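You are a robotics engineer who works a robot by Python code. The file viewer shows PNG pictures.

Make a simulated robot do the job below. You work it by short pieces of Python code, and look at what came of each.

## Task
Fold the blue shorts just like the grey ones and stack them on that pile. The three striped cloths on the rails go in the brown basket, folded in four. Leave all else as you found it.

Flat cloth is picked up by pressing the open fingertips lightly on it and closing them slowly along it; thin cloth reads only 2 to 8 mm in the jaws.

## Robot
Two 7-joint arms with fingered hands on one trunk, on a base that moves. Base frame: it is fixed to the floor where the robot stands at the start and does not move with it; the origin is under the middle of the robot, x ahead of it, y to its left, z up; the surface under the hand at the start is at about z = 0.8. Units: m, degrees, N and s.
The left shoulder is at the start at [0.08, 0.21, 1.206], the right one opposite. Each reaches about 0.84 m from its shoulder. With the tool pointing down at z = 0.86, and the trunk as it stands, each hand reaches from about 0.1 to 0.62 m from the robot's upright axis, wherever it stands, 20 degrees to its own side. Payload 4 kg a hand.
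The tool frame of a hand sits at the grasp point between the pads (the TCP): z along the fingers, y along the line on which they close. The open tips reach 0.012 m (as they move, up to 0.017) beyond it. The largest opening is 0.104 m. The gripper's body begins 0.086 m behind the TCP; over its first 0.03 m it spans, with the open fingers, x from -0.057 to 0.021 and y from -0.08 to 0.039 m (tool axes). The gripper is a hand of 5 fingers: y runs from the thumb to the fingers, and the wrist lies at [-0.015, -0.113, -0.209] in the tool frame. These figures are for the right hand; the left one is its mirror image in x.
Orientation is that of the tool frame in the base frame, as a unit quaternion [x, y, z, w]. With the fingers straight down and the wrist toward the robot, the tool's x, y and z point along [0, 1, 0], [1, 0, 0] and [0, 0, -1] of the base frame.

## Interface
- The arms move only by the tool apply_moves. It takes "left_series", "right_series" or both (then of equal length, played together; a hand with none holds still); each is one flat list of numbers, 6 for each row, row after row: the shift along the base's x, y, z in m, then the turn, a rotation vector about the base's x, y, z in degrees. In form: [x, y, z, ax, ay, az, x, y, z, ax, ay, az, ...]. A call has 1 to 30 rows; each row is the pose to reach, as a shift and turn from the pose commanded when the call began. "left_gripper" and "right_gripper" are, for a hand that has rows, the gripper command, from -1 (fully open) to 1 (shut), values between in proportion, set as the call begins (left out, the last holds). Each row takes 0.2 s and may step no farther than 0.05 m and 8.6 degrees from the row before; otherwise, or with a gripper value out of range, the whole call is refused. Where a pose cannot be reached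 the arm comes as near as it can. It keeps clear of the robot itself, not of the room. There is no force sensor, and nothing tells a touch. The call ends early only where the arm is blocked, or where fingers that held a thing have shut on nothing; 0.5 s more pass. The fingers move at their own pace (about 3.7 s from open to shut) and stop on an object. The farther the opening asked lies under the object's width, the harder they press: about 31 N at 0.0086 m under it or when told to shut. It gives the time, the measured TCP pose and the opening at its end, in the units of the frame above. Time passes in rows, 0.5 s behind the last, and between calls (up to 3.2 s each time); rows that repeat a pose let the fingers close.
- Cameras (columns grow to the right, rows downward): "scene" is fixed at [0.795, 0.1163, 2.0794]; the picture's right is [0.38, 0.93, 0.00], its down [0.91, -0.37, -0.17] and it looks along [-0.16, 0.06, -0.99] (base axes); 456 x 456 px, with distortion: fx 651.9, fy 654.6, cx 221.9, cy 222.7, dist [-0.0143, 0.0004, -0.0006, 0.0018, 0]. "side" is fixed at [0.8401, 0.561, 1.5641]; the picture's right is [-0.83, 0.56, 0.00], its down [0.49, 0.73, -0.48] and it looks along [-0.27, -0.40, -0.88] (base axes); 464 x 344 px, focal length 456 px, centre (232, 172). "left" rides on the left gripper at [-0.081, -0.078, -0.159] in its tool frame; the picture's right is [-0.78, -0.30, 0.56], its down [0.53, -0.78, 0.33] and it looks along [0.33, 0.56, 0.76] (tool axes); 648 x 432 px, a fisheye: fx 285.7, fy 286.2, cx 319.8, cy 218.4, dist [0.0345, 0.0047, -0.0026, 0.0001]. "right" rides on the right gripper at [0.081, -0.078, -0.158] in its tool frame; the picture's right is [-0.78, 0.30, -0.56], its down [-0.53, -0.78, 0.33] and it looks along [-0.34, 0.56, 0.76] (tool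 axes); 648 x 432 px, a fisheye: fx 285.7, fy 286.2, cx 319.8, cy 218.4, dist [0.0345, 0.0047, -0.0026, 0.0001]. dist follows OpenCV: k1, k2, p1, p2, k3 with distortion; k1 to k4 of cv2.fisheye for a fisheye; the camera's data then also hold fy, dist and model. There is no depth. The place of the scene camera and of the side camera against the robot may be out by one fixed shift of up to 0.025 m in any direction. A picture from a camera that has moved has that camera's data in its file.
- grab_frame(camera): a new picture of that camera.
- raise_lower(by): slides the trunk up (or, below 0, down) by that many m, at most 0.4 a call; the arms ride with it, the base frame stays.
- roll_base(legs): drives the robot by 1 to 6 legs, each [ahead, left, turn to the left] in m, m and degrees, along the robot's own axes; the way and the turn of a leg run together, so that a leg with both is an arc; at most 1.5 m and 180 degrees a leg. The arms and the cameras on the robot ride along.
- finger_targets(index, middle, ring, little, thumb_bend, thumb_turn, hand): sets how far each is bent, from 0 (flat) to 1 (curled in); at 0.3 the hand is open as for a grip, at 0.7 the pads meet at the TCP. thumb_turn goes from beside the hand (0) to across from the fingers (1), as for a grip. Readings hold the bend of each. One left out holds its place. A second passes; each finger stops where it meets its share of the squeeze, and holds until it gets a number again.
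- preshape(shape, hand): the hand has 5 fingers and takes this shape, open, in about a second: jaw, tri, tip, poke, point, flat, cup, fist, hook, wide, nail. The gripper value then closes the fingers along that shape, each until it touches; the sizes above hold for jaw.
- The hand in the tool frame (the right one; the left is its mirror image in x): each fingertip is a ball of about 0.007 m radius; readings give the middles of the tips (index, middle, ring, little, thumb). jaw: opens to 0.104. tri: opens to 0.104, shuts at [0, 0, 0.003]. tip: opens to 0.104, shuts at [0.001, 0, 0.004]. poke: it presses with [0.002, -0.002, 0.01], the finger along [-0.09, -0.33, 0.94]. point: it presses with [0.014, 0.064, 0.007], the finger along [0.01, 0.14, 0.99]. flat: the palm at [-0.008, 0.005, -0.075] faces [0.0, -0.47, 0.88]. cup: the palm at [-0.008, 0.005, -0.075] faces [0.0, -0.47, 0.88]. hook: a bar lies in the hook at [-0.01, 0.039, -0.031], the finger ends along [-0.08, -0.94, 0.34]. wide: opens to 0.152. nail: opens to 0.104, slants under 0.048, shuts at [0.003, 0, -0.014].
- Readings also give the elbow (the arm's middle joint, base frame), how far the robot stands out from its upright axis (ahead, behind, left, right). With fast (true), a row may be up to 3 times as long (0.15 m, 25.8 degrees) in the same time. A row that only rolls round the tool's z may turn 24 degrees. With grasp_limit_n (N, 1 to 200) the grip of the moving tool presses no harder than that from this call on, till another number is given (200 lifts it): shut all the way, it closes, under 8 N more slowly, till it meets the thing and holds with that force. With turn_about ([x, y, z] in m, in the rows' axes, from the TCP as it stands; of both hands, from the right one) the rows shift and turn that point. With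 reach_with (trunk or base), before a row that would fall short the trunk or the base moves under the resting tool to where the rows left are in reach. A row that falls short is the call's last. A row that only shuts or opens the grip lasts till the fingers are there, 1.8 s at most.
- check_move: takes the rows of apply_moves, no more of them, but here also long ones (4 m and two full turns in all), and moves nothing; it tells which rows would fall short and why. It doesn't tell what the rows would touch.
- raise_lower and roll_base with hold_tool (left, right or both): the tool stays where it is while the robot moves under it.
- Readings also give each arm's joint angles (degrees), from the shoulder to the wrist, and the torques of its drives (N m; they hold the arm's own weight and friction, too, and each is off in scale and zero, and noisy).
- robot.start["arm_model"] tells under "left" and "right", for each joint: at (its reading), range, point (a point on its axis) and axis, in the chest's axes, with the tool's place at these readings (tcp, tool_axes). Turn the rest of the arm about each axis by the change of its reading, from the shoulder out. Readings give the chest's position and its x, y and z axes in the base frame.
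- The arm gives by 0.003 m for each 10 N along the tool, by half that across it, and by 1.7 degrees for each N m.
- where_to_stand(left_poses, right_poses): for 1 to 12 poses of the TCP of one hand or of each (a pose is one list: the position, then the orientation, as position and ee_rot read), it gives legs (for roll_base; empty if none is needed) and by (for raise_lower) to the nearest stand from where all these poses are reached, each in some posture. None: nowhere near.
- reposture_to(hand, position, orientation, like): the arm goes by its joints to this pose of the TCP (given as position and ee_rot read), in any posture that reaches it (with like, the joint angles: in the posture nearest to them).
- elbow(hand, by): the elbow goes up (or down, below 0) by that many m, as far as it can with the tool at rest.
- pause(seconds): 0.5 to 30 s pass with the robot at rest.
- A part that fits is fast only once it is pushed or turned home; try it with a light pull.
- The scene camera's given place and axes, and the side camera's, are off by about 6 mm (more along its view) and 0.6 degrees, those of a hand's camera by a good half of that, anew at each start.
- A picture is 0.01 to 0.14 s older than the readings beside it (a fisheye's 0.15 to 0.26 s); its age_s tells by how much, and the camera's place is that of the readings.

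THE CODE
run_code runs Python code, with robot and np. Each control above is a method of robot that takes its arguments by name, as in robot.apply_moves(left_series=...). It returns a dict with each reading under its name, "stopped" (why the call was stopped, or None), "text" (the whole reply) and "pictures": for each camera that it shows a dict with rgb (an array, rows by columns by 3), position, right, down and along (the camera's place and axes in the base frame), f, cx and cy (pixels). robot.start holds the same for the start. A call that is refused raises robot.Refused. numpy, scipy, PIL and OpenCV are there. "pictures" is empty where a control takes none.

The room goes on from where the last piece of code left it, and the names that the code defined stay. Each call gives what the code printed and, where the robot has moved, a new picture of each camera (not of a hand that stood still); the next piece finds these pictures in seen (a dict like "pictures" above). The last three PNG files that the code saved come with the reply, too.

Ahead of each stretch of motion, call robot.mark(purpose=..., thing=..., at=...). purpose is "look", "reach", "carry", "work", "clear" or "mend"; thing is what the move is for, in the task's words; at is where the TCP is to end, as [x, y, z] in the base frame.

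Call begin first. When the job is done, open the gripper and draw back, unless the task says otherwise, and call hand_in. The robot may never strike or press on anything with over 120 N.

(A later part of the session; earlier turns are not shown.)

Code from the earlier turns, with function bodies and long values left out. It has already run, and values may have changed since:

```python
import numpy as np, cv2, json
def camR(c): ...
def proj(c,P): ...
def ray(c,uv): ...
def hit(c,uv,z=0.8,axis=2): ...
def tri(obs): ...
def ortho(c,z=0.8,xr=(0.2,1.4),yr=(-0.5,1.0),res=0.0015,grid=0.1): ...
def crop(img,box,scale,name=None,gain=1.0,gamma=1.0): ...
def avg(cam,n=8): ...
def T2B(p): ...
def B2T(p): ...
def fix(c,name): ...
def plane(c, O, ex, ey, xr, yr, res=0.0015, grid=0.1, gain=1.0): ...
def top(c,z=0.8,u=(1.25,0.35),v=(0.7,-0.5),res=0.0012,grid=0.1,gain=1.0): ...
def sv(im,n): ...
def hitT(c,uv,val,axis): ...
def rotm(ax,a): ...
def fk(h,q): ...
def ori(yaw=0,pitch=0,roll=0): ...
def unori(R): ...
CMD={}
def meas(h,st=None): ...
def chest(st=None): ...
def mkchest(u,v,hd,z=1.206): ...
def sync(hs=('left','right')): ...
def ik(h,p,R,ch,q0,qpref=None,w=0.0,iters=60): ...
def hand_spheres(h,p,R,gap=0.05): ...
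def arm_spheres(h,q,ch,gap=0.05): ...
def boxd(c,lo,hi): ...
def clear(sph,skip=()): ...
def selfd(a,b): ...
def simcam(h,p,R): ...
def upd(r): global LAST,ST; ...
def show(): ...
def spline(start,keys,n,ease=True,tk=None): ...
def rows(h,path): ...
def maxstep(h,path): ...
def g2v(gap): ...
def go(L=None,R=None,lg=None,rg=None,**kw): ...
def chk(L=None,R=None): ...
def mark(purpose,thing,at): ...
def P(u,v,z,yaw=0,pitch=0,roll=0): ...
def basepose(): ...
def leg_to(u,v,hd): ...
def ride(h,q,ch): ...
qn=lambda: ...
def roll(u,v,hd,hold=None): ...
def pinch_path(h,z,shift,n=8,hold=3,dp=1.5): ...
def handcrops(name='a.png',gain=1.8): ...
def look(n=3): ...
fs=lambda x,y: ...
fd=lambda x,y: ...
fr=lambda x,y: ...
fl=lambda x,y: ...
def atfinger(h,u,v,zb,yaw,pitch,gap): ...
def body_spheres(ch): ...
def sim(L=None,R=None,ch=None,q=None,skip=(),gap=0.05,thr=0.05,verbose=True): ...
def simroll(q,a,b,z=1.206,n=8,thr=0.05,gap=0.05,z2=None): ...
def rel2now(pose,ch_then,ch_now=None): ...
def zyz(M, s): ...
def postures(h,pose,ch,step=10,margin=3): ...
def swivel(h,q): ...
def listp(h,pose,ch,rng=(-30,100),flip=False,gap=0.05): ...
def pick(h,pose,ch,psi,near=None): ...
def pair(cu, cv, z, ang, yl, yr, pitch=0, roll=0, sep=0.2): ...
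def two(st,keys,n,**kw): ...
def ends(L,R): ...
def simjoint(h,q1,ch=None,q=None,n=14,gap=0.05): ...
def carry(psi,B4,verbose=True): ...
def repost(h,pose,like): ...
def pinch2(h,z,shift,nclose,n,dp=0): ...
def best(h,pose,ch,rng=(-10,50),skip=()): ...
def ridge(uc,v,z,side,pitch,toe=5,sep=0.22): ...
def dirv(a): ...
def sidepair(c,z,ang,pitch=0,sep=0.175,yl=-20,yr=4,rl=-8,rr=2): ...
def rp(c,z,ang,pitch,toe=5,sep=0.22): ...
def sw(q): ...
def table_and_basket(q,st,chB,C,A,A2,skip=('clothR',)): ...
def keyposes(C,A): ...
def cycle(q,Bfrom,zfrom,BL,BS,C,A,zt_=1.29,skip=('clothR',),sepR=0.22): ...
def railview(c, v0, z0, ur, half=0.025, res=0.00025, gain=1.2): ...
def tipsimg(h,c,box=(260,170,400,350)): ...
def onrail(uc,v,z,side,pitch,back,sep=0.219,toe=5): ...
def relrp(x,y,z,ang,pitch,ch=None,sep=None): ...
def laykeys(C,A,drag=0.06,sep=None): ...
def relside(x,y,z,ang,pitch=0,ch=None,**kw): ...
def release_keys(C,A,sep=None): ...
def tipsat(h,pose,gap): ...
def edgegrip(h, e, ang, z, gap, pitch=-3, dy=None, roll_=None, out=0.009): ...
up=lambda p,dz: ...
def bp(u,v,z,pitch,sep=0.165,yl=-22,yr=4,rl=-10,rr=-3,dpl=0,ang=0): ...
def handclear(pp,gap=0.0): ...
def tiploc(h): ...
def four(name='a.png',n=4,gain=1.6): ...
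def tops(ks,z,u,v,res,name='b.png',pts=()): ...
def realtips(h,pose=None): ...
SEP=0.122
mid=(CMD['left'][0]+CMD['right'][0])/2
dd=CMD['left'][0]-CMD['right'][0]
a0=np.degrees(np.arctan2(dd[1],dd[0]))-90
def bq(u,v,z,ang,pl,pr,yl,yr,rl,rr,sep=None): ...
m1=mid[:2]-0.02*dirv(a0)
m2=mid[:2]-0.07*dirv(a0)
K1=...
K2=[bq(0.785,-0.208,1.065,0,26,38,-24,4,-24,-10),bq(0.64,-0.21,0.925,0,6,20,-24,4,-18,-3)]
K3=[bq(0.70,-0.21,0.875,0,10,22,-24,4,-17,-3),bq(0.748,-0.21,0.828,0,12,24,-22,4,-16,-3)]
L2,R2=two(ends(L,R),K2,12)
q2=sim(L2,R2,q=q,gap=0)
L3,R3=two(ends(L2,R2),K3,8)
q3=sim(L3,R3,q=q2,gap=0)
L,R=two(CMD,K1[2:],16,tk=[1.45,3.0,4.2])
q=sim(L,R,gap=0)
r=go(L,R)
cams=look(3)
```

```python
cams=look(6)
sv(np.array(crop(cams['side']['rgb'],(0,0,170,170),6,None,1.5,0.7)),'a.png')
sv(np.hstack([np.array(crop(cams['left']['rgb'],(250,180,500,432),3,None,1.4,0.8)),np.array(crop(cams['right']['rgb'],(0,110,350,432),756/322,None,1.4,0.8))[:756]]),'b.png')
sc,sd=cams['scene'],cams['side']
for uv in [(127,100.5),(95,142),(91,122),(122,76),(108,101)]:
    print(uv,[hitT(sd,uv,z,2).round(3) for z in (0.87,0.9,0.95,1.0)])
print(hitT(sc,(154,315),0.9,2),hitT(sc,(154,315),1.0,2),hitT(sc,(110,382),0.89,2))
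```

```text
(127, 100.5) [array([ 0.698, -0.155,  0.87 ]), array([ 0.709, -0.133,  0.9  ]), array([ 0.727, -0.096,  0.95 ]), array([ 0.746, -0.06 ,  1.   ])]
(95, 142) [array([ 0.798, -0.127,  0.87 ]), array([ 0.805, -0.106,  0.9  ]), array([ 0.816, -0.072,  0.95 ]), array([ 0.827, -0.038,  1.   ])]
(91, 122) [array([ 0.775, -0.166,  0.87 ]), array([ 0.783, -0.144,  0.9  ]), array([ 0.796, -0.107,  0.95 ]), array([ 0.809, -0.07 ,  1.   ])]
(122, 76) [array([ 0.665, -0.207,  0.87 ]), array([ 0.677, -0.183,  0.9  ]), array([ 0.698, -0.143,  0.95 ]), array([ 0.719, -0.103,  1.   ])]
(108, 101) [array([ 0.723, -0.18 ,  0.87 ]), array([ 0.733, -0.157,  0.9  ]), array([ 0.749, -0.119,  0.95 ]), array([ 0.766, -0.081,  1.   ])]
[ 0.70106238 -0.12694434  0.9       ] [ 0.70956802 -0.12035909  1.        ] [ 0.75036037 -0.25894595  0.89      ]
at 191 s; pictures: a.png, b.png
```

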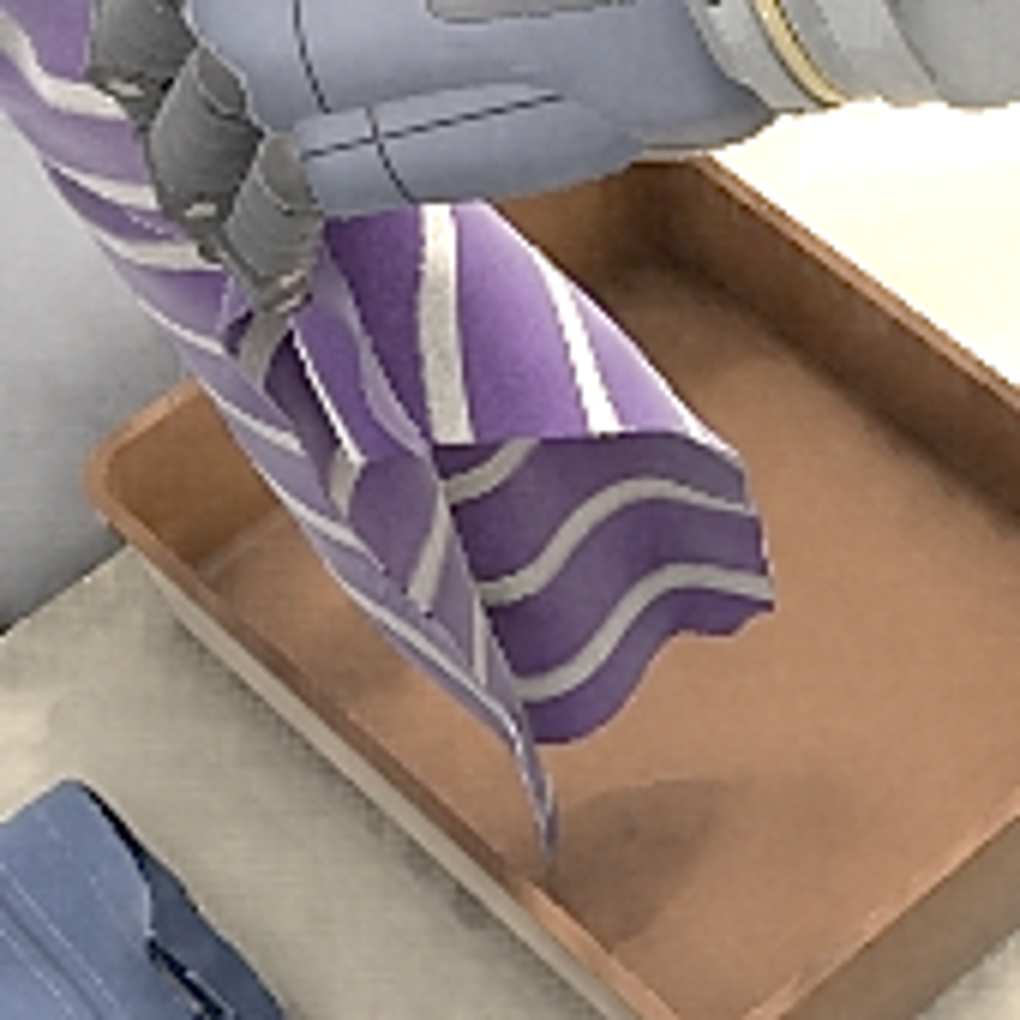

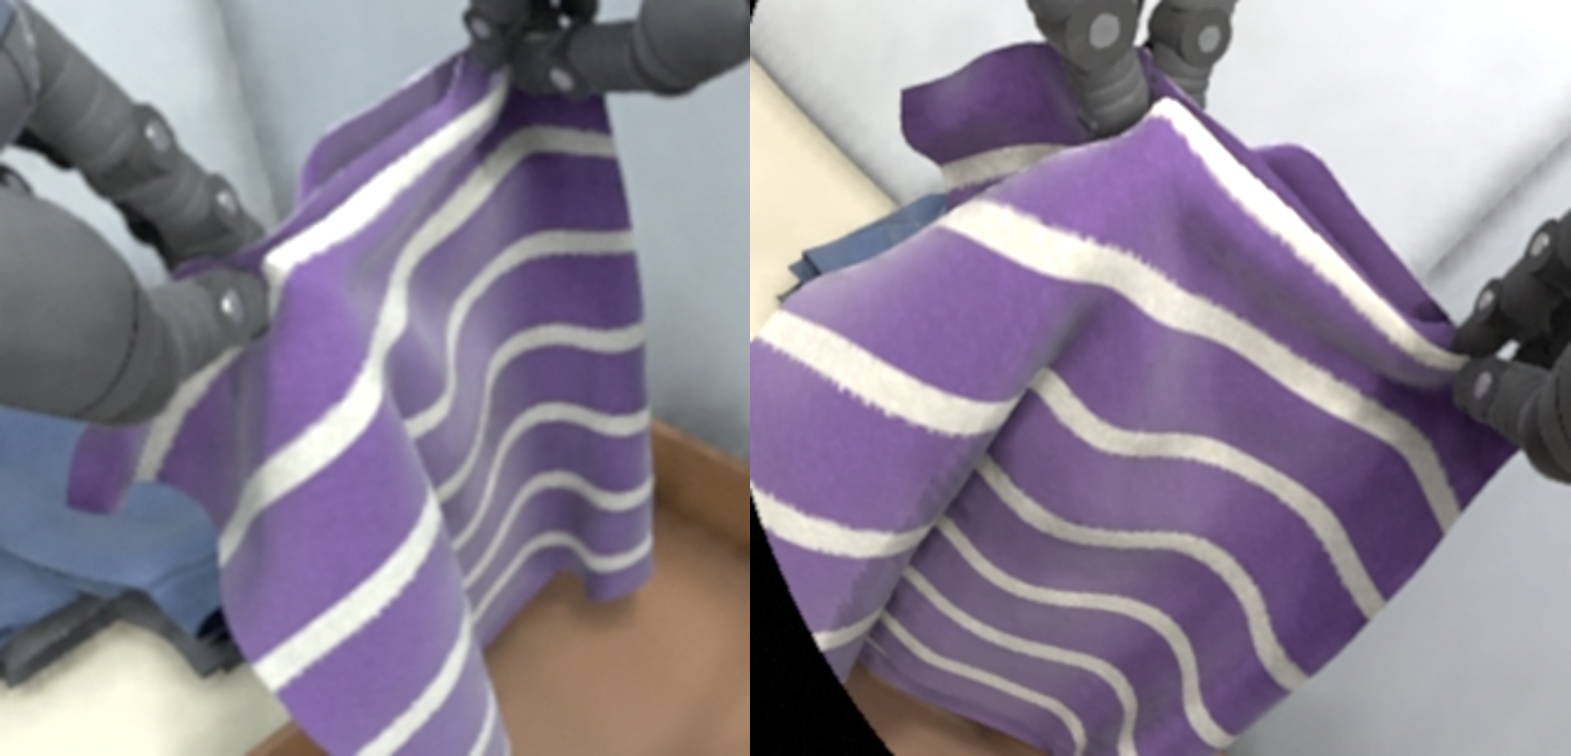

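```python
k=bq(0.776,-0.208,1.085,0,10,40,-2,8,2,-6,sep=0.124); print(handclear(k))
L,R=two(CMD,[k],7); print(maxstep('left',L),maxstep('right',R)); q=sim(L,R,gap=0)
mark('work','purple striped cloth',k[0][0])
r=go(L,R); print(r['stopped']); show()
cams=look(4)
sv(np.hstack([np.array(crop(cams['side']['rgb'],(0,0,220,220),3.5,None,1.3,0.8)),np.array(crop(cams['scene']['rgb'],(0,220,220,440),3.5,None,1.3,0.8))]),'b.png')
```

```text
((0.03, 'cam', 'flange'), {})
(np.float64(0.0126), np.float64(10.9)) (np.float64(0.0127), np.float64(2.9))
ikerr {'left': 0, 'right': 0} j6 {'left': 89, 'right': 57} self (0.03, 'cam', 'flange', 6) body (0.159, 'elbow', 'chest', 'left', 6)
  near {('right', 'wallR'): (0.04, 'wrist', 6)}
   left [-41.  63.  -6.  51. -36. -89.  54.] elbow [0.517 0.11  1.134]
   right [ 14.  29.   4.  89.  48. -57. -49.] elbow [ 0.355 -0.133  1.017]
Traceback (most recent call last):
  File "code105", line 4, in <module>
    r=go(L,R); print(r['stopped']); show()
  File "code9", line 41, in go
    r=upd(robot.apply_moves(**a,**kw))
          ~~~~~~~~~~~~~~~~~^^^^^^^^^^
Refused: row 3 steps farther than a row can; nothing moved
at 191 s; pictures: scene, side
```

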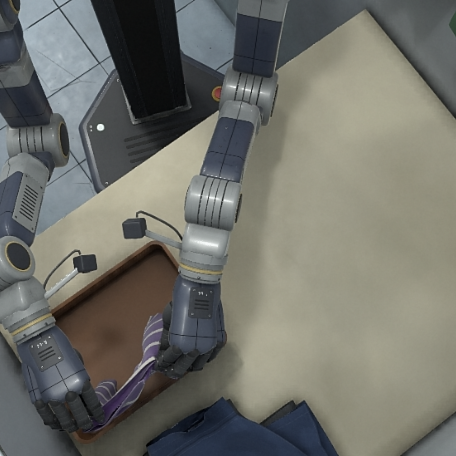

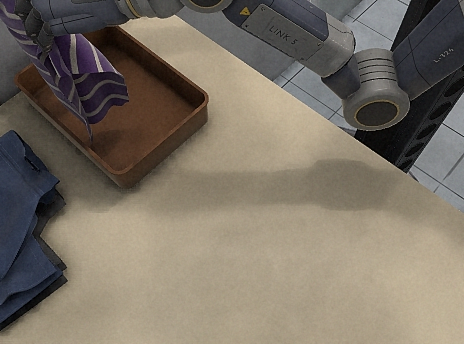

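```python
k=bq(0.776,-0.208,1.085,0,12,40,-6,8,0,-6,sep=0.124); print(handclear(k))
L,R=two(CMD,[k],9); print(maxstep('left',L),maxstep('right',R)); q=sim(L,R,gap=0); chk(L,R)
K2=[bq(0.772,-0.21,1.05,0,8,38,-6,8,0,-5,sep=0.124),bq(0.64,-0.21,0.925,0,-4,28,-8,8,-2,-3,sep=0.124)]
K3=[bq(0.70,-0.21,0.875,0,-2,26,-12,8,-6,-3),bq(0.742,-0.21,0.828,0,4,24,-16,6,-10,-3)]
for k_ in K2+K3: print(handclear(k_))
L2,R2=two(ends(L,R),K2,10,tk=[1,4]); q2=sim(L2,R2,q=q,gap=0); print(sw(q2))
L3,R3=two(ends(L2,R2),K3,8,tk=[1,2]); q3=sim(L3,R3,q=q2,gap=0); print(sw(q3))
```

```text
((0.034, 'cam', 'flange'), {})
(np.float64(0.0098), np.float64(7.6)) (np.float64(0.0099), np.float64(2.2))
ikerr {'left': 0, 'right': 0} j6 {'left': 86, 'right': 57} self (0.034, 'cam', 'flange', 8) body (0.168, 'elbow', 'chest', 'left', 8)
  near {('right', 'wallR'): (0.04, 'wrist', 8)}
   left [-40.  59.  -6.  58. -34. -86.  51.] elbow [0.515 0.123 1.117]
   right [ 14.  29.   5.  89.  48. -57. -49.] elbow [ 0.355 -0.133  1.017]
check: every row is in reach
((0.039, 'cam', 'flange'), {})
((0.048, 'cam', 'flange'), {})
((0.038, 'cam', 'cam'), {})
((0.019, 'cam', 'cam'), {'lbF': (0.012, 'fing'), 'rbN': (0.02, 'flange')})
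ikerr {'left': 0, 'right': 0} j6 {'left': 86, 'right': 65} self (0.035, 'cam', 'flange', 0) body (0.141, 'elbow', 'col', 'right', 9)
  near {('right', 'wallR'): (0.03, 'wrist', 9)}
   left [-50.  42.  -3.  62. -27. -86.  62.] elbow [0.454 0.16  1.053]
   right [ 24.   7.   9.  92.  56. -65. -69.] elbow [ 0.263 -0.073  0.989]
{'left': 2, 'right': -2}
ikerr {'left': 0, 'right': 0} j6 {'left': 83, 'right': 63} self (0.019, 'cam', 'cam', 7) body (0.145, 'elbow', 'col', 'right', 0)
  near {('right', 'wallR'): (0.031, 'wrist', 0), ('right', 'bN'): (0.02, 'flange', 7), ('right', 'bR'): (0.034, 'tip', 4), ('left', 'bL'): (0.033, 'palm', 7), ('left', 'bF'): (0.012, 'fing', 7), ('right', 'bF'): (0.037, 'fing', 7)}
   left [-38.  38.  -2.  45. -26. -49.  58.] elbow [0.479 0.192 1.04 ]
   right [ 15.  20.   4.  61.  55. -43. -74.] elbow [ 0.319 -0.11   1.   ]
{'left': 2, 'right': -2}
at 191 s; pictures: scene, side
```

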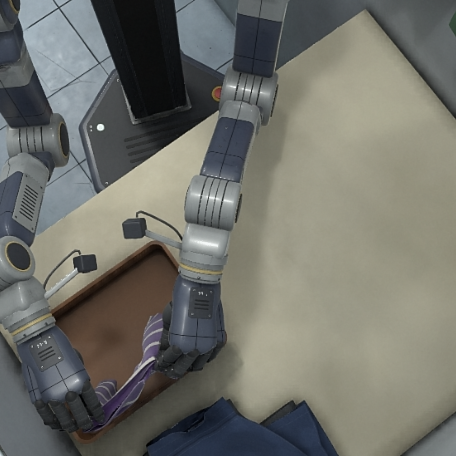

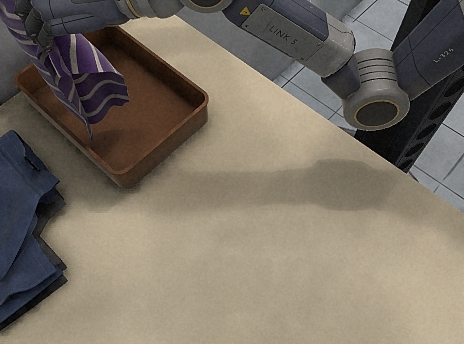

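```python
mark('work','purple striped cloth',k[0][0])
r=go(L,R); print(r['stopped']); show()
def bview(name='b.png'):
    cams=look(4)
    sv(np.hstack([np.array(crop(cams['side']['rgb'],(0,0,220,220),3.5,None,1.4,0.75)),np.array(crop(cams['scene']['rgb'],(10,230,230,450),3.5,None,1.3,0.8))]),name); return cams
cams=bview()
```

```text
None
left p [ 0.7758 -0.1462  1.0846] ypr [-5.9 12.   0.2] err [-0.0002 -0.0002 -0.0004] gap 0.0 elbow [0.515 0.125 1.117] q [-40.0, 58.8, -6.6, 57.6, -34.6, -86.9, 50.8]
right p [ 0.7764 -0.2698  1.0855] ypr [ 8.2 40.2 -6.2] err [0.0004 0.0002 0.0005] gap 0.0 elbow [ 0.353 -0.13   1.017] q [14.3, 28.6, 4.5, 89.2, 48.5, -57.0, -49.7]
chest [0.245 0.161 1.29 ] hd -19.4 t 194.3 out [0.67, 0.27, 0.3, 0.39]
at 195 s; pictures: scene, right, left, side, b.png
```

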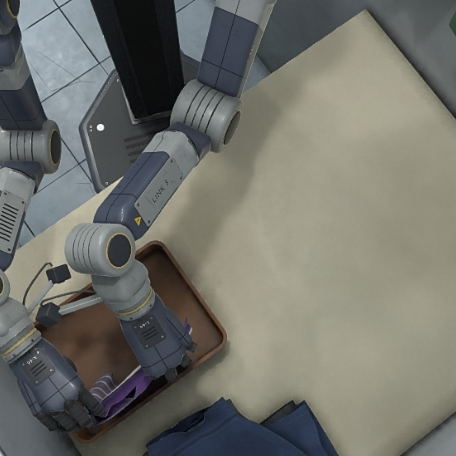

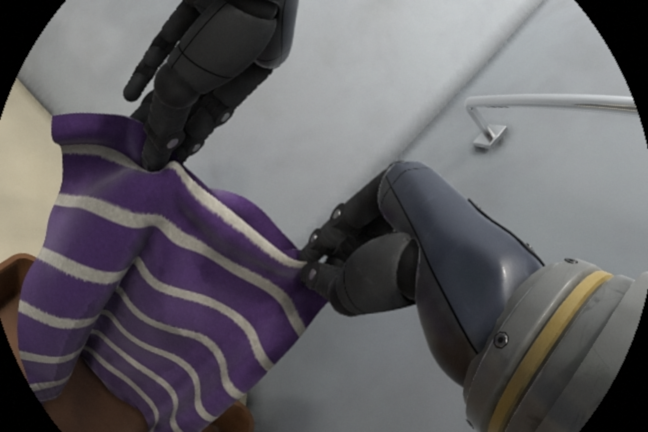

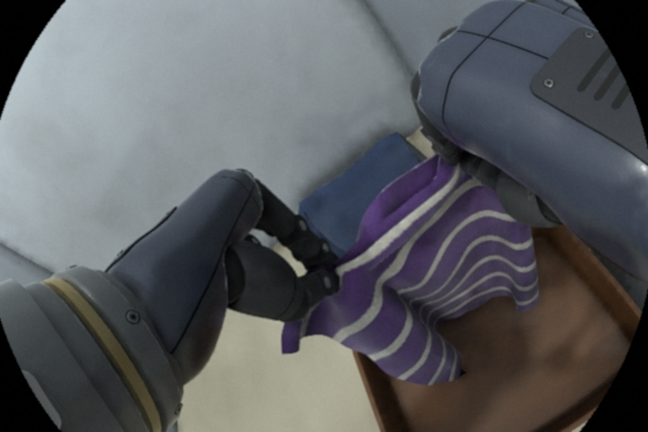

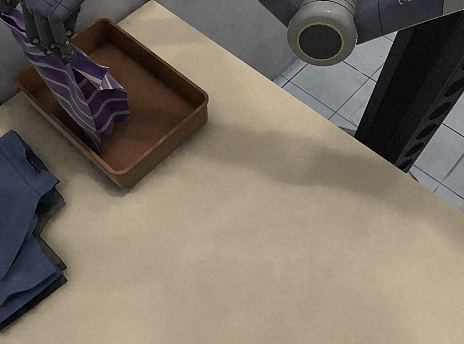

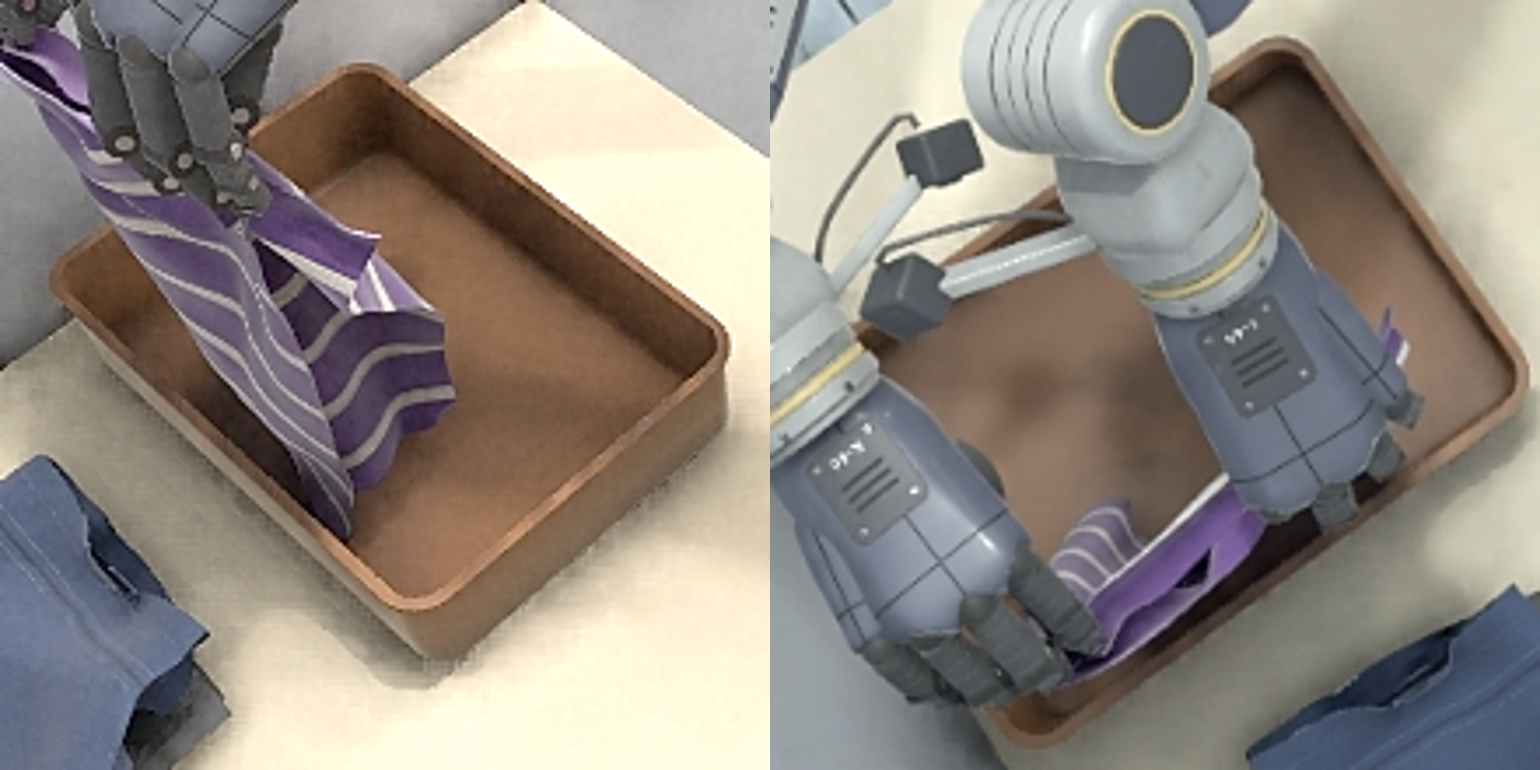

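```python
KA=[bq(0.628,-0.205,1.075,0,4,32,-8,6,-2,-6,sep=0.124)]
KB=[bq(0.635,-0.205,1.045,0,4,32,-8,6,-2,-5,sep=0.124),bq(0.768,-0.205,0.918,0,2,28,-8,6,-2,-4,sep=0.124)]
KC=[bq(0.71,-0.205,0.872,0,-6,18,-10,6,-4,-3),bq(0.66,-0.205,0.83,0,-14,10,-12,6,-6,-2)]
for k_ in KA+KB+KC: print(handclear(k_))
print(handclear(KC[-1],0.03))
LA,RA=two(CMD,KA,6); q=sim(LA,RA,gap=0)
LB,RB=two(ends(LA,RA),KB,10,tk=[1,5]); q=sim(LB,RB,q=q,gap=0)
LC,RC=two(ends(LB,RB),KC,8,tk=[1,2]); q=sim(LC,RC,q=q,gap=0); print(sw(q))
chk(LA+LB+LC,RA+RB+RC); print(maxstep('left',LA+LB+LC),maxstep('right',RA+RB+RC))
```

```text
((0.035, 'cam', 'flange'), {})
((0.037, 'cam', 'cam'), {})
((0.03, 'cam', 'cam'), {})
((0.024, 'cam', 'cam'), {})
((0.023, 'cam', 'cam'), {'rbN': (0.004, 'thumb')})
((0.023, 'cam', 'cam'), {'rbN': (0.004, 'thumb')})
ikerr {'left': 0, 'right': 0} j6 {'left': 103, 'right': 77} self (0.034, 'cam', 'flange', 0) body (0.134, 'fore', 'chest', 'left', 5)
  near {('right', 'wallR'): (0.041, 'wrist', 0), ('right', 'railR'): (0.044, 'wrist', 5)}
   left [ -52.   51.   -6.   75.  -33. -104.   54.] elbow [0.461 0.125 1.085]
   right [ 24.  14.   9. 114.  49. -78. -47.] elbow [ 0.29  -0.099  0.993]
ikerr {'left': 0, 'right': 0} j6 {'left': 103, 'right': 77} self (0.03, 'cam', 'cam', 9) body (0.136, 'fore', 'chest', 'left', 0)
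  near {('right', 'railR'): (0.049, 'wrist', 0), ('right', 'wallR'): (0.046, 'wrist', 7), ('left', 'bF'): (0.041, 'tip', 9), ('right', 'bF'): (0.044, 'tip', 9)}
   left [-38.  49.  -3.  46. -28. -70.  57.] elbow [0.502 0.153 1.078]
   right [ 14.  22.   3.  73.  48. -47. -60.] elbow [ 0.329 -0.115  1.004]
ikerr {'left': 0, 'right': 0} j6 {'left': 70, 'right': 59} self (0.023, 'cam', 'cam', 4) body (0.171, 'elbow', 'col', 'right', 7)
  near {('left', 'bF'): (0.043, 'tip', 0), ('right', 'wallR'): (0.045, 'wrist', 5), ('right', 'bF'): (0.045, 'tip', 0), ('left', 'bL'): (0.037, 'knuck', 7), ('right', 'bR'): (0.039, 'tip', 4), ('right', 'bN'): (0.004, 'thumb', 7), ('left', 'bN'): (0.039, 'thumb', 7)}
   left [-44.  41.   2.  47. -16. -69.  56.] elbow [0.468 0.17  1.05 ]
   right [ 19.  13.   3.  78.  36. -59. -58.] elbow [ 0.287 -0.093  0.992]
{'left': -1, 'right': -1}
check: every row is in reach
(np.float64(0.037), np.float64(3.3)) (np.float64(0.037), np.float64(3.9))
at 195 s; pictures: scene, side
```

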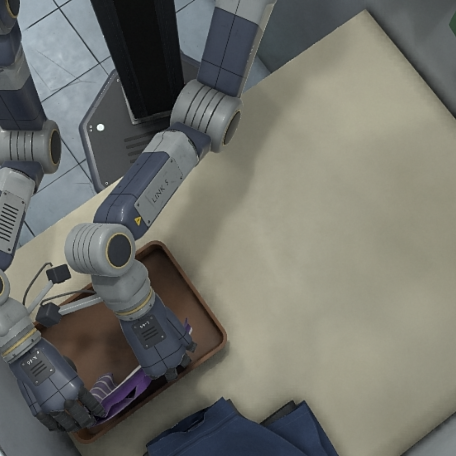

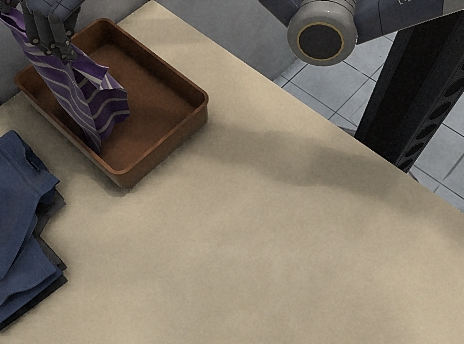

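```python
mark('work','purple striped cloth',KA[0][0][0])
r=go(LA,RA); print(r['stopped']); show()
cams=bview()
```

```text
None
left p [ 0.6276 -0.1437  1.0742] ypr [-7.9  4.  -2.1] err [-0.0004 -0.0007 -0.0008] gap 0.0 elbow [0.46  0.128 1.085] q [-51.8, 50.9, -6.6, 75.0, -32.8, -104.0, 54.6]
right p [ 0.6274 -0.2663  1.0757] ypr [ 5.9 31.9 -5.9] err [-0.0006  0.0007  0.0007] gap 0.0 elbow [ 0.289 -0.097  0.994] q [24.4, 14.3, 9.1, 114.0, 48.8, -78.5, -46.7]
chest [0.244 0.161 1.29 ] hd -19.3 t 196.7 out [0.53, 0.27, 0.3, 0.42]
at 198 s; pictures: scene, right, left, side, b.png
```

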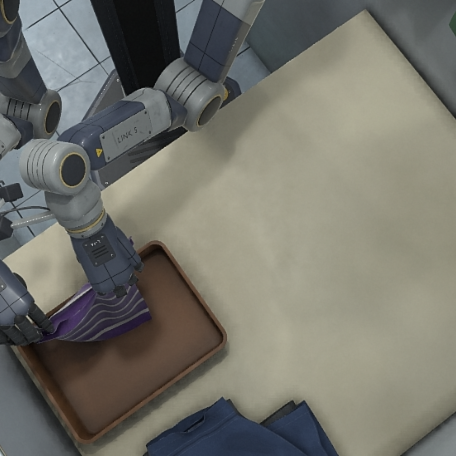

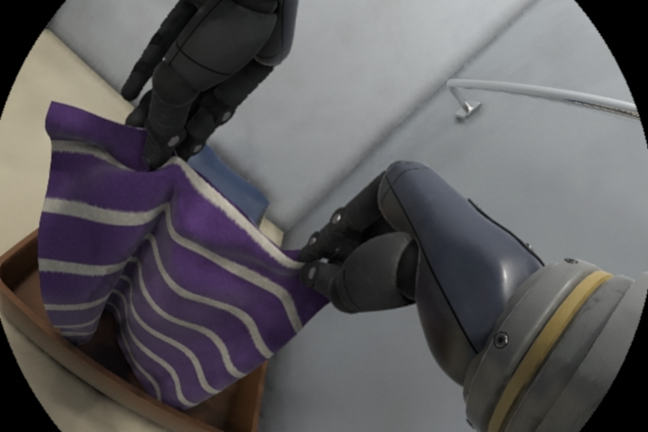

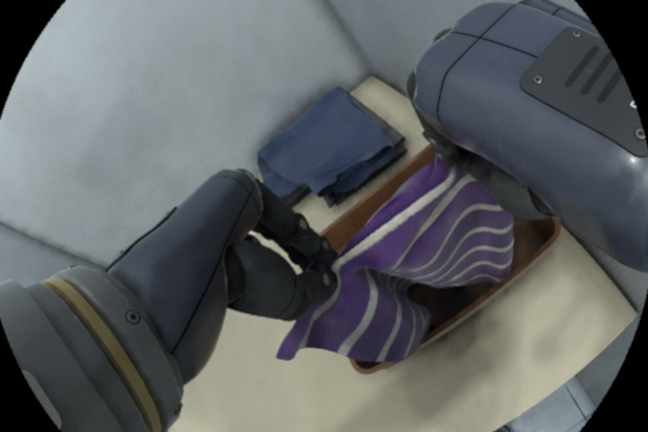

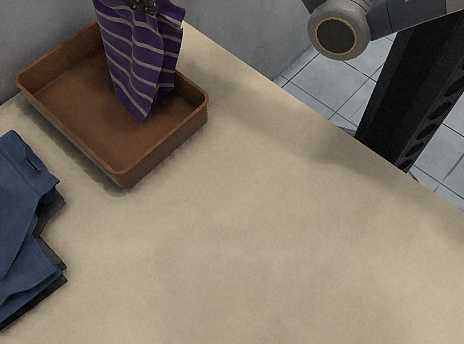

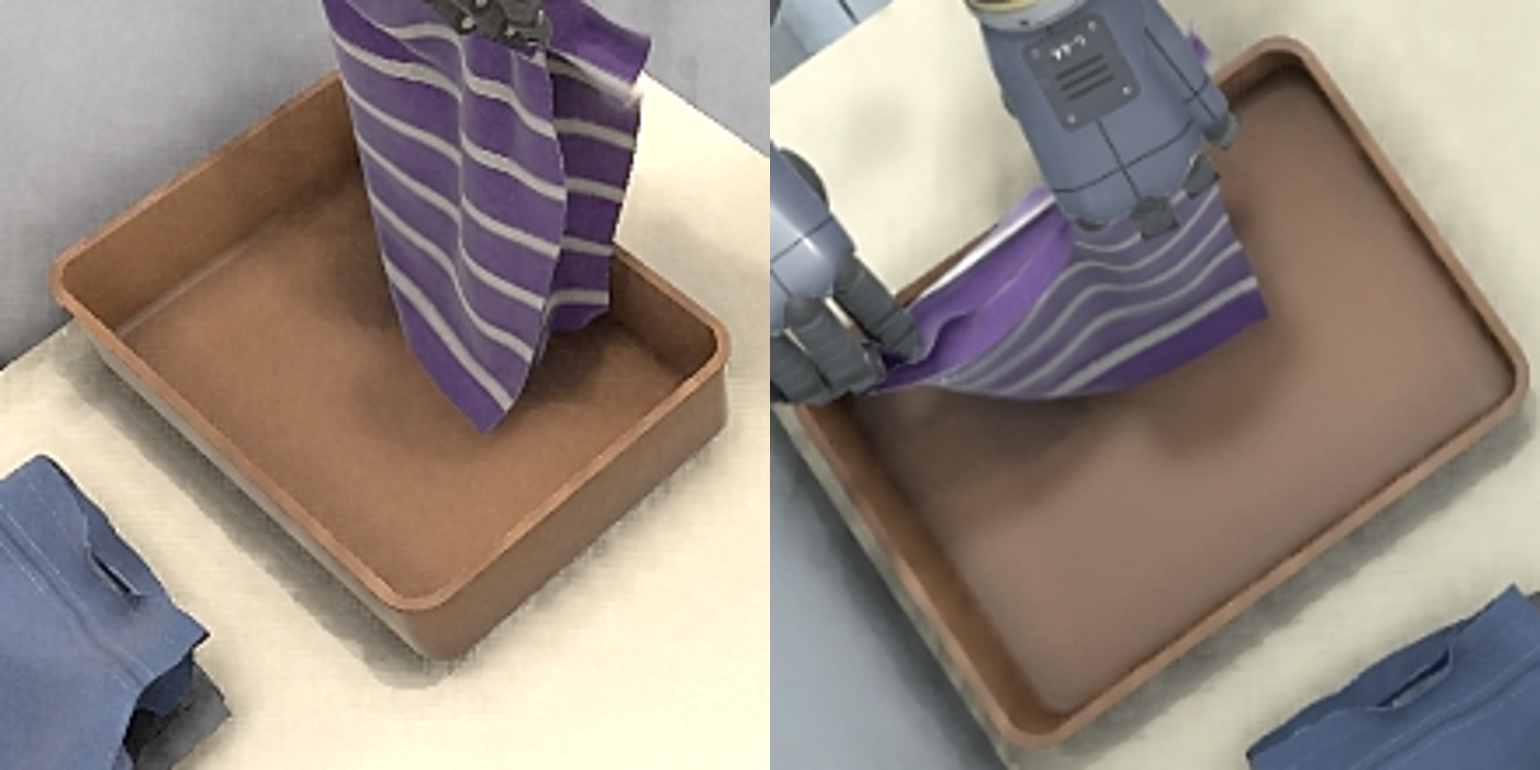

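```python
sc,sd,l,r_=cams['scene'],cams['side'],cams['left'],cams['right']
p,e=tri([(sc,(152,320.5)),(sd,(138.7,124))]); print('L corner',B2T(p).round(3),e)
p,e=tri([(l,(510,277)),(r_,(185,408))]); print('ridge bottom',B2T(p).round(3),e)
for uv in [(174,91),(158,95)]: print(uv,[hitT(sd,uv,z,2).round(3) for z in (0.81,0.83,0.85)])
for uv in [(120,337),(95,343)]: print(uv,[hitT(sc,uv,z,2).round(3) for z in (0.82,0.9)])
sv(np.hstack([np.array(crop(l['rgb'],(260,140,580,400),2.6,None,1.5,0.7)),np.array(crop(r_['rgb'],(0,172,320,432),2.6,None,1.5,0.7))]),'a.png')
```

```text
L corner [ 0.698 -0.142  0.803] [0.0016, 0.0016]
ridge bottom [ 0.578 -0.264  0.906] [0.0019, 0.0019]
(174, 91) [array([ 0.593, -0.145,  0.81 ]), array([ 0.603, -0.132,  0.83 ]), array([ 0.612, -0.118,  0.85 ])]
(158, 95) [array([ 0.623, -0.162,  0.81 ]), array([ 0.631, -0.148,  0.83 ]), array([ 0.64 , -0.134,  0.85 ])]
(120, 337) [array([ 0.69 , -0.209,  0.82 ]), array([ 0.697, -0.198,  0.9  ])]
(95, 343) [array([ 0.671, -0.253,  0.82 ]), array([ 0.679, -0.241,  0.9  ])]
at 198 s; pictures: a.png
```

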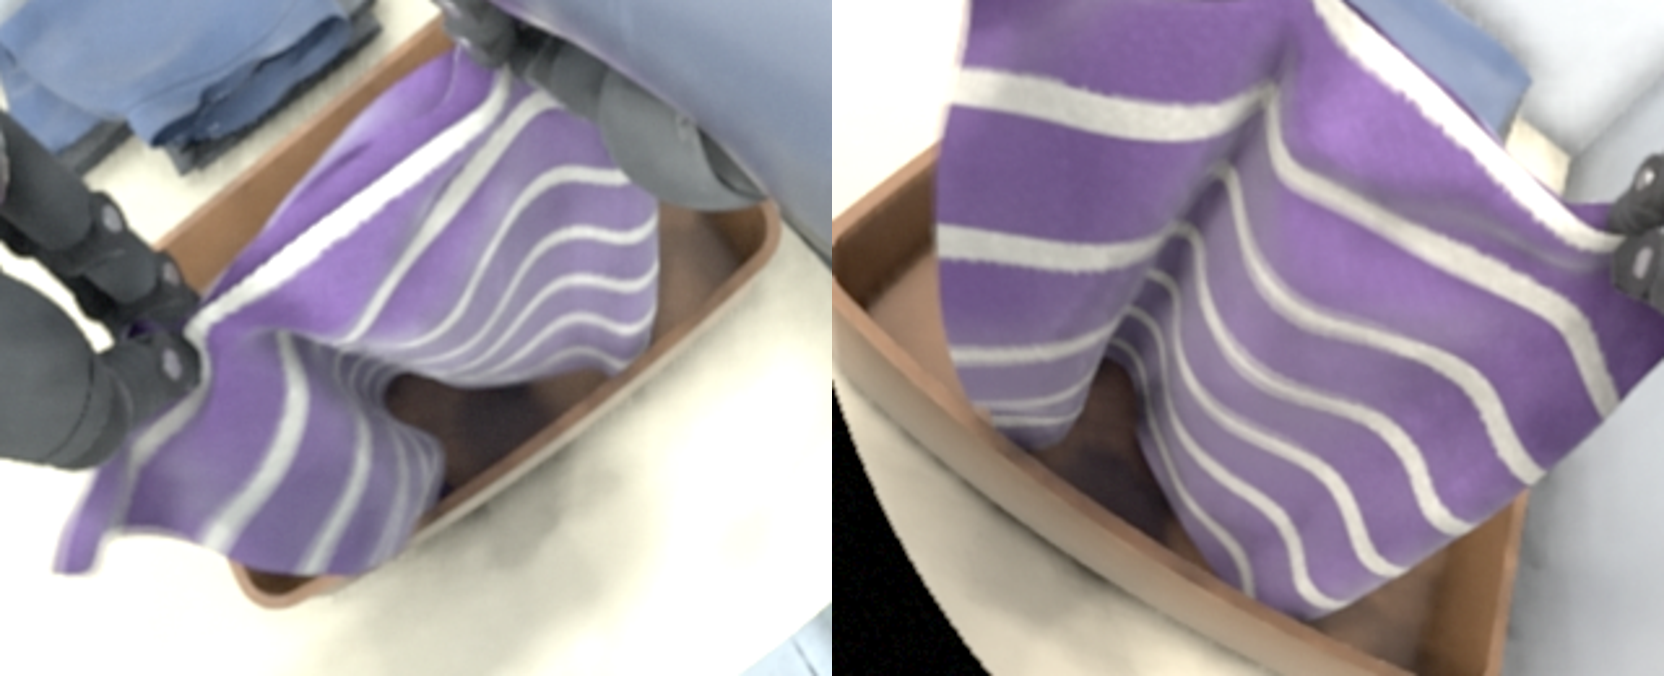

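```python
k=bq(0.628,-0.205,1.099,0,8,35,-8,6,-2,-8,sep=0.126)
L,R=two(CMD,[k],3); q=sim(L,R,gap=0)
r=go(L,R); print(r['stopped'])
cams=bview()
sc,sd,l,r_=cams['scene'],cams['side'],cams['left'],cams['right']
sv(np.hstack([np.array(crop(l['rgb'],(260,140,580,400),2.6,None,1.5,0.7)),np.array(crop(r_['rgb'],(0,172,320,432),2.6,None,1.5,0.7))]),'a.png')
```

```text
ikerr {'left': 0, 'right': 0} j6 {'left': 104, 'right': 77} self (0.032, 'cam', 'flange', 2) body (0.121, 'fore', 'chest', 'left', 2)
  near {('right', 'railR'): (0.035, 'wrist', 2)}
   left [ -52.   52.   -9.   77.  -35. -105.   53.] elbow [0.462 0.122 1.089]
   right [ 24.  15.   9. 116.  49. -77. -46.] elbow [ 0.292 -0.101  0.994]
None
at 201 s; pictures: scene, right, left, side, b.png, a.png
```

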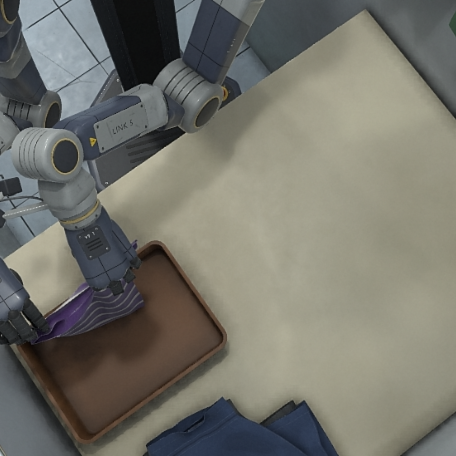

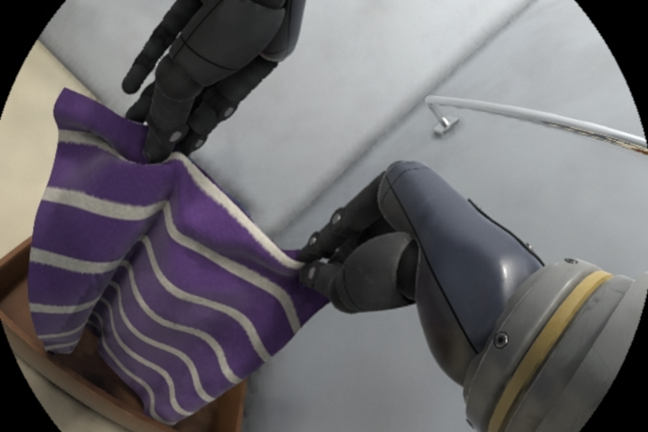

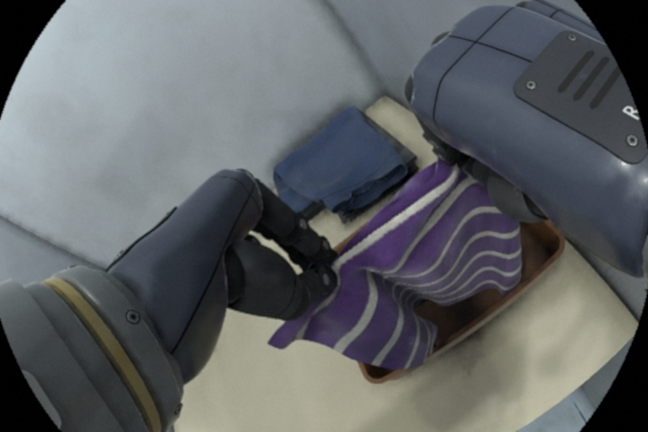

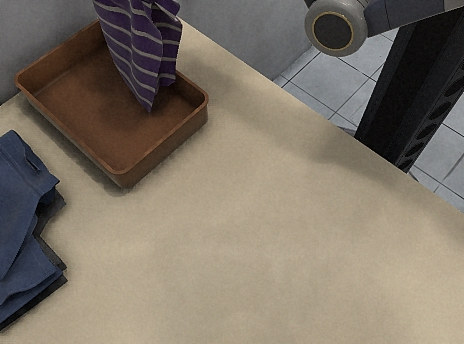

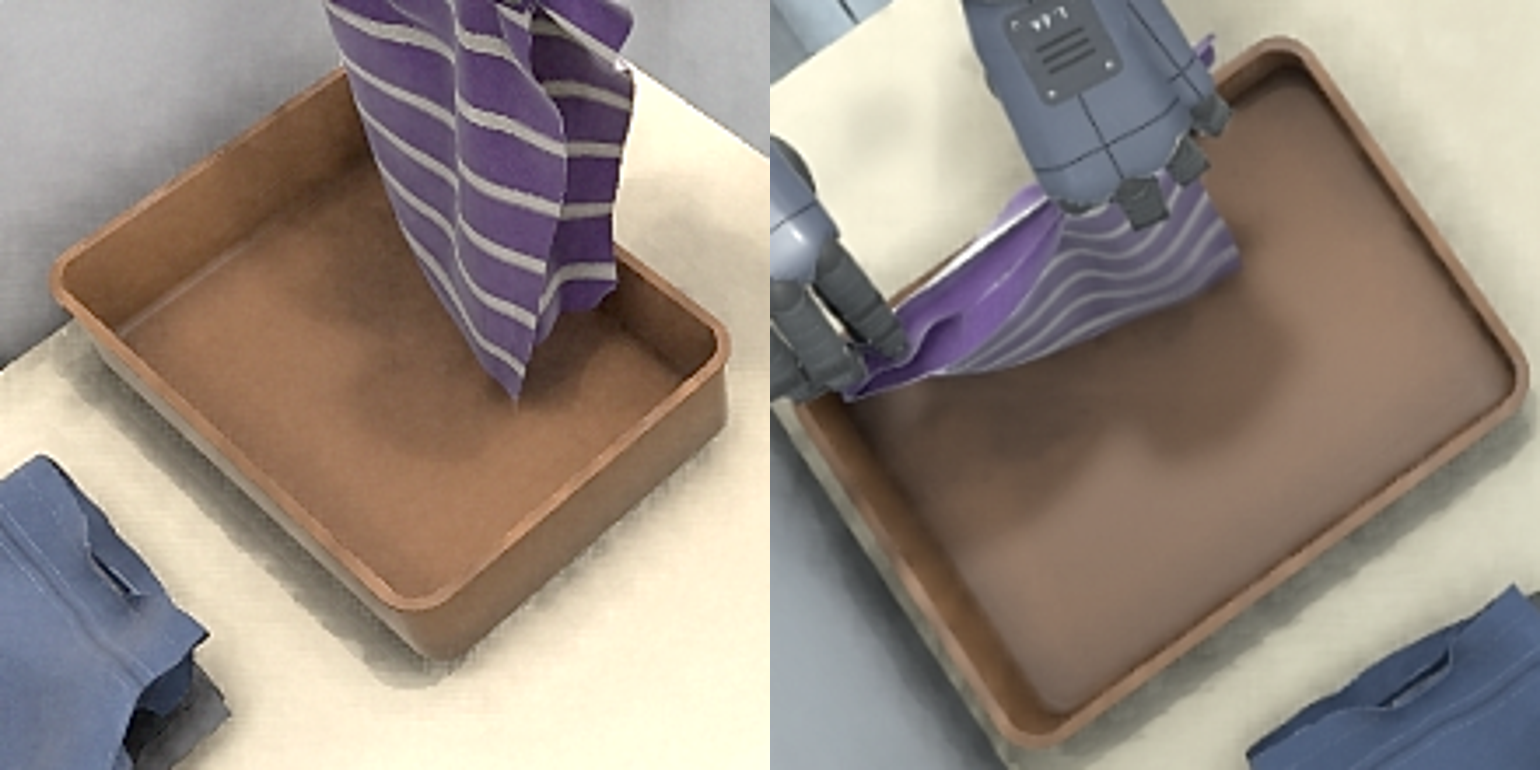

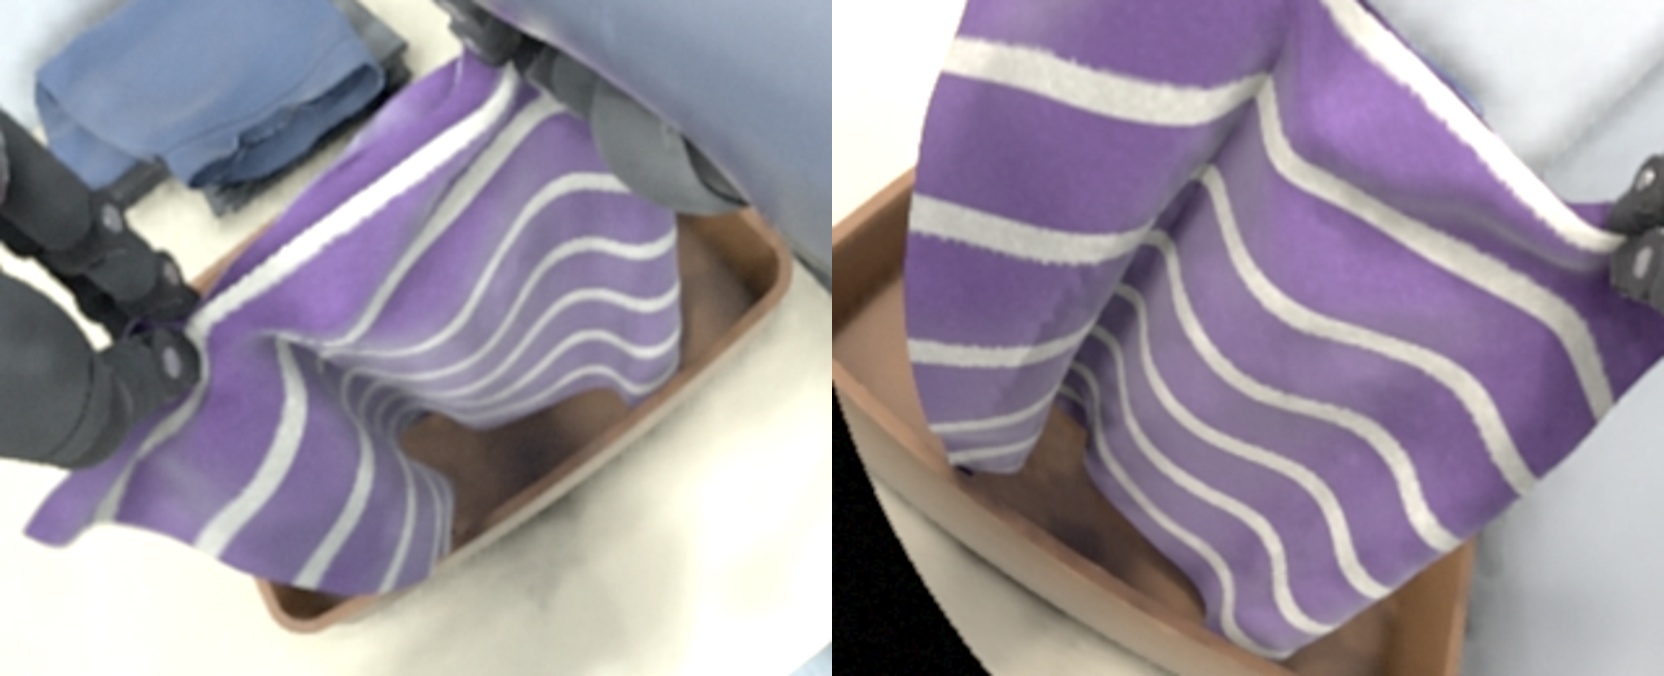

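```python
KB=[bq(0.66,-0.205,1.072,0,6,33,-8,6,-2,-6,sep=0.126),bq(0.712,-0.205,1.01,0,4,30,-8,6,-2,-5,sep=0.126),bq(0.787,-0.205,0.93,0,4,30,-8,6,-2,-4,sep=0.126)]
LB,RB=two(CMD,KB,10,tk=[0.8,2.2,4.4]); q=sim(LB,RB,gap=0); print(maxstep('left',LB))
mark('work','purple striped cloth',KB[-1][0][0])
r=go(LB,RB); print(r['stopped']); show()
cams=bview()
```

```text
ikerr {'left': 0, 'right': 0} j6 {'left': 103, 'right': 75} self (0.03, 'cam', 'cam', 6) body (0.129, 'fore', 'chest', 'left', 0)
  near {('right', 'railR'): (0.038, 'wrist', 0), ('right', 'wallR'): (0.044, 'wrist', 9), ('left', 'bF'): (0.042, 'tip', 9), ('right', 'bF'): (0.045, 'tip', 9)}
   left [-37.  51.  -3.  45. -29. -68.  56.] elbow [0.509 0.152 1.084]
   right [ 13.  25.   3.  70.  50. -46. -61.] elbow [ 0.34  -0.121  1.009]
(np.float64(0.0397), np.float64(1.0))
None
left p [ 0.7874 -0.143   0.9301] ypr [-8.2  4.  -1.8] err [ 0.0004 -0.001   0.0001] gap 0.0 elbow [0.509 0.153 1.084] q [-37.0, 50.5, -3.5, 45.0, -29.1, -68.8, 55.8]
right p [ 0.787  -0.2669  0.9307] ypr [ 5.8 30.  -4. ] err [0.     0.0011 0.0007] gap 0.0 elbow [ 0.339 -0.117  1.009] q [12.8, 24.6, 2.6, 71.0, 49.4, -45.9, -60.3]
chest [0.245 0.161 1.29 ] hd -19.4 t 203.5 out [0.69, 0.27, 0.3, 0.37]
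at 204 s; pictures: scene, right, left, side, b.png
```

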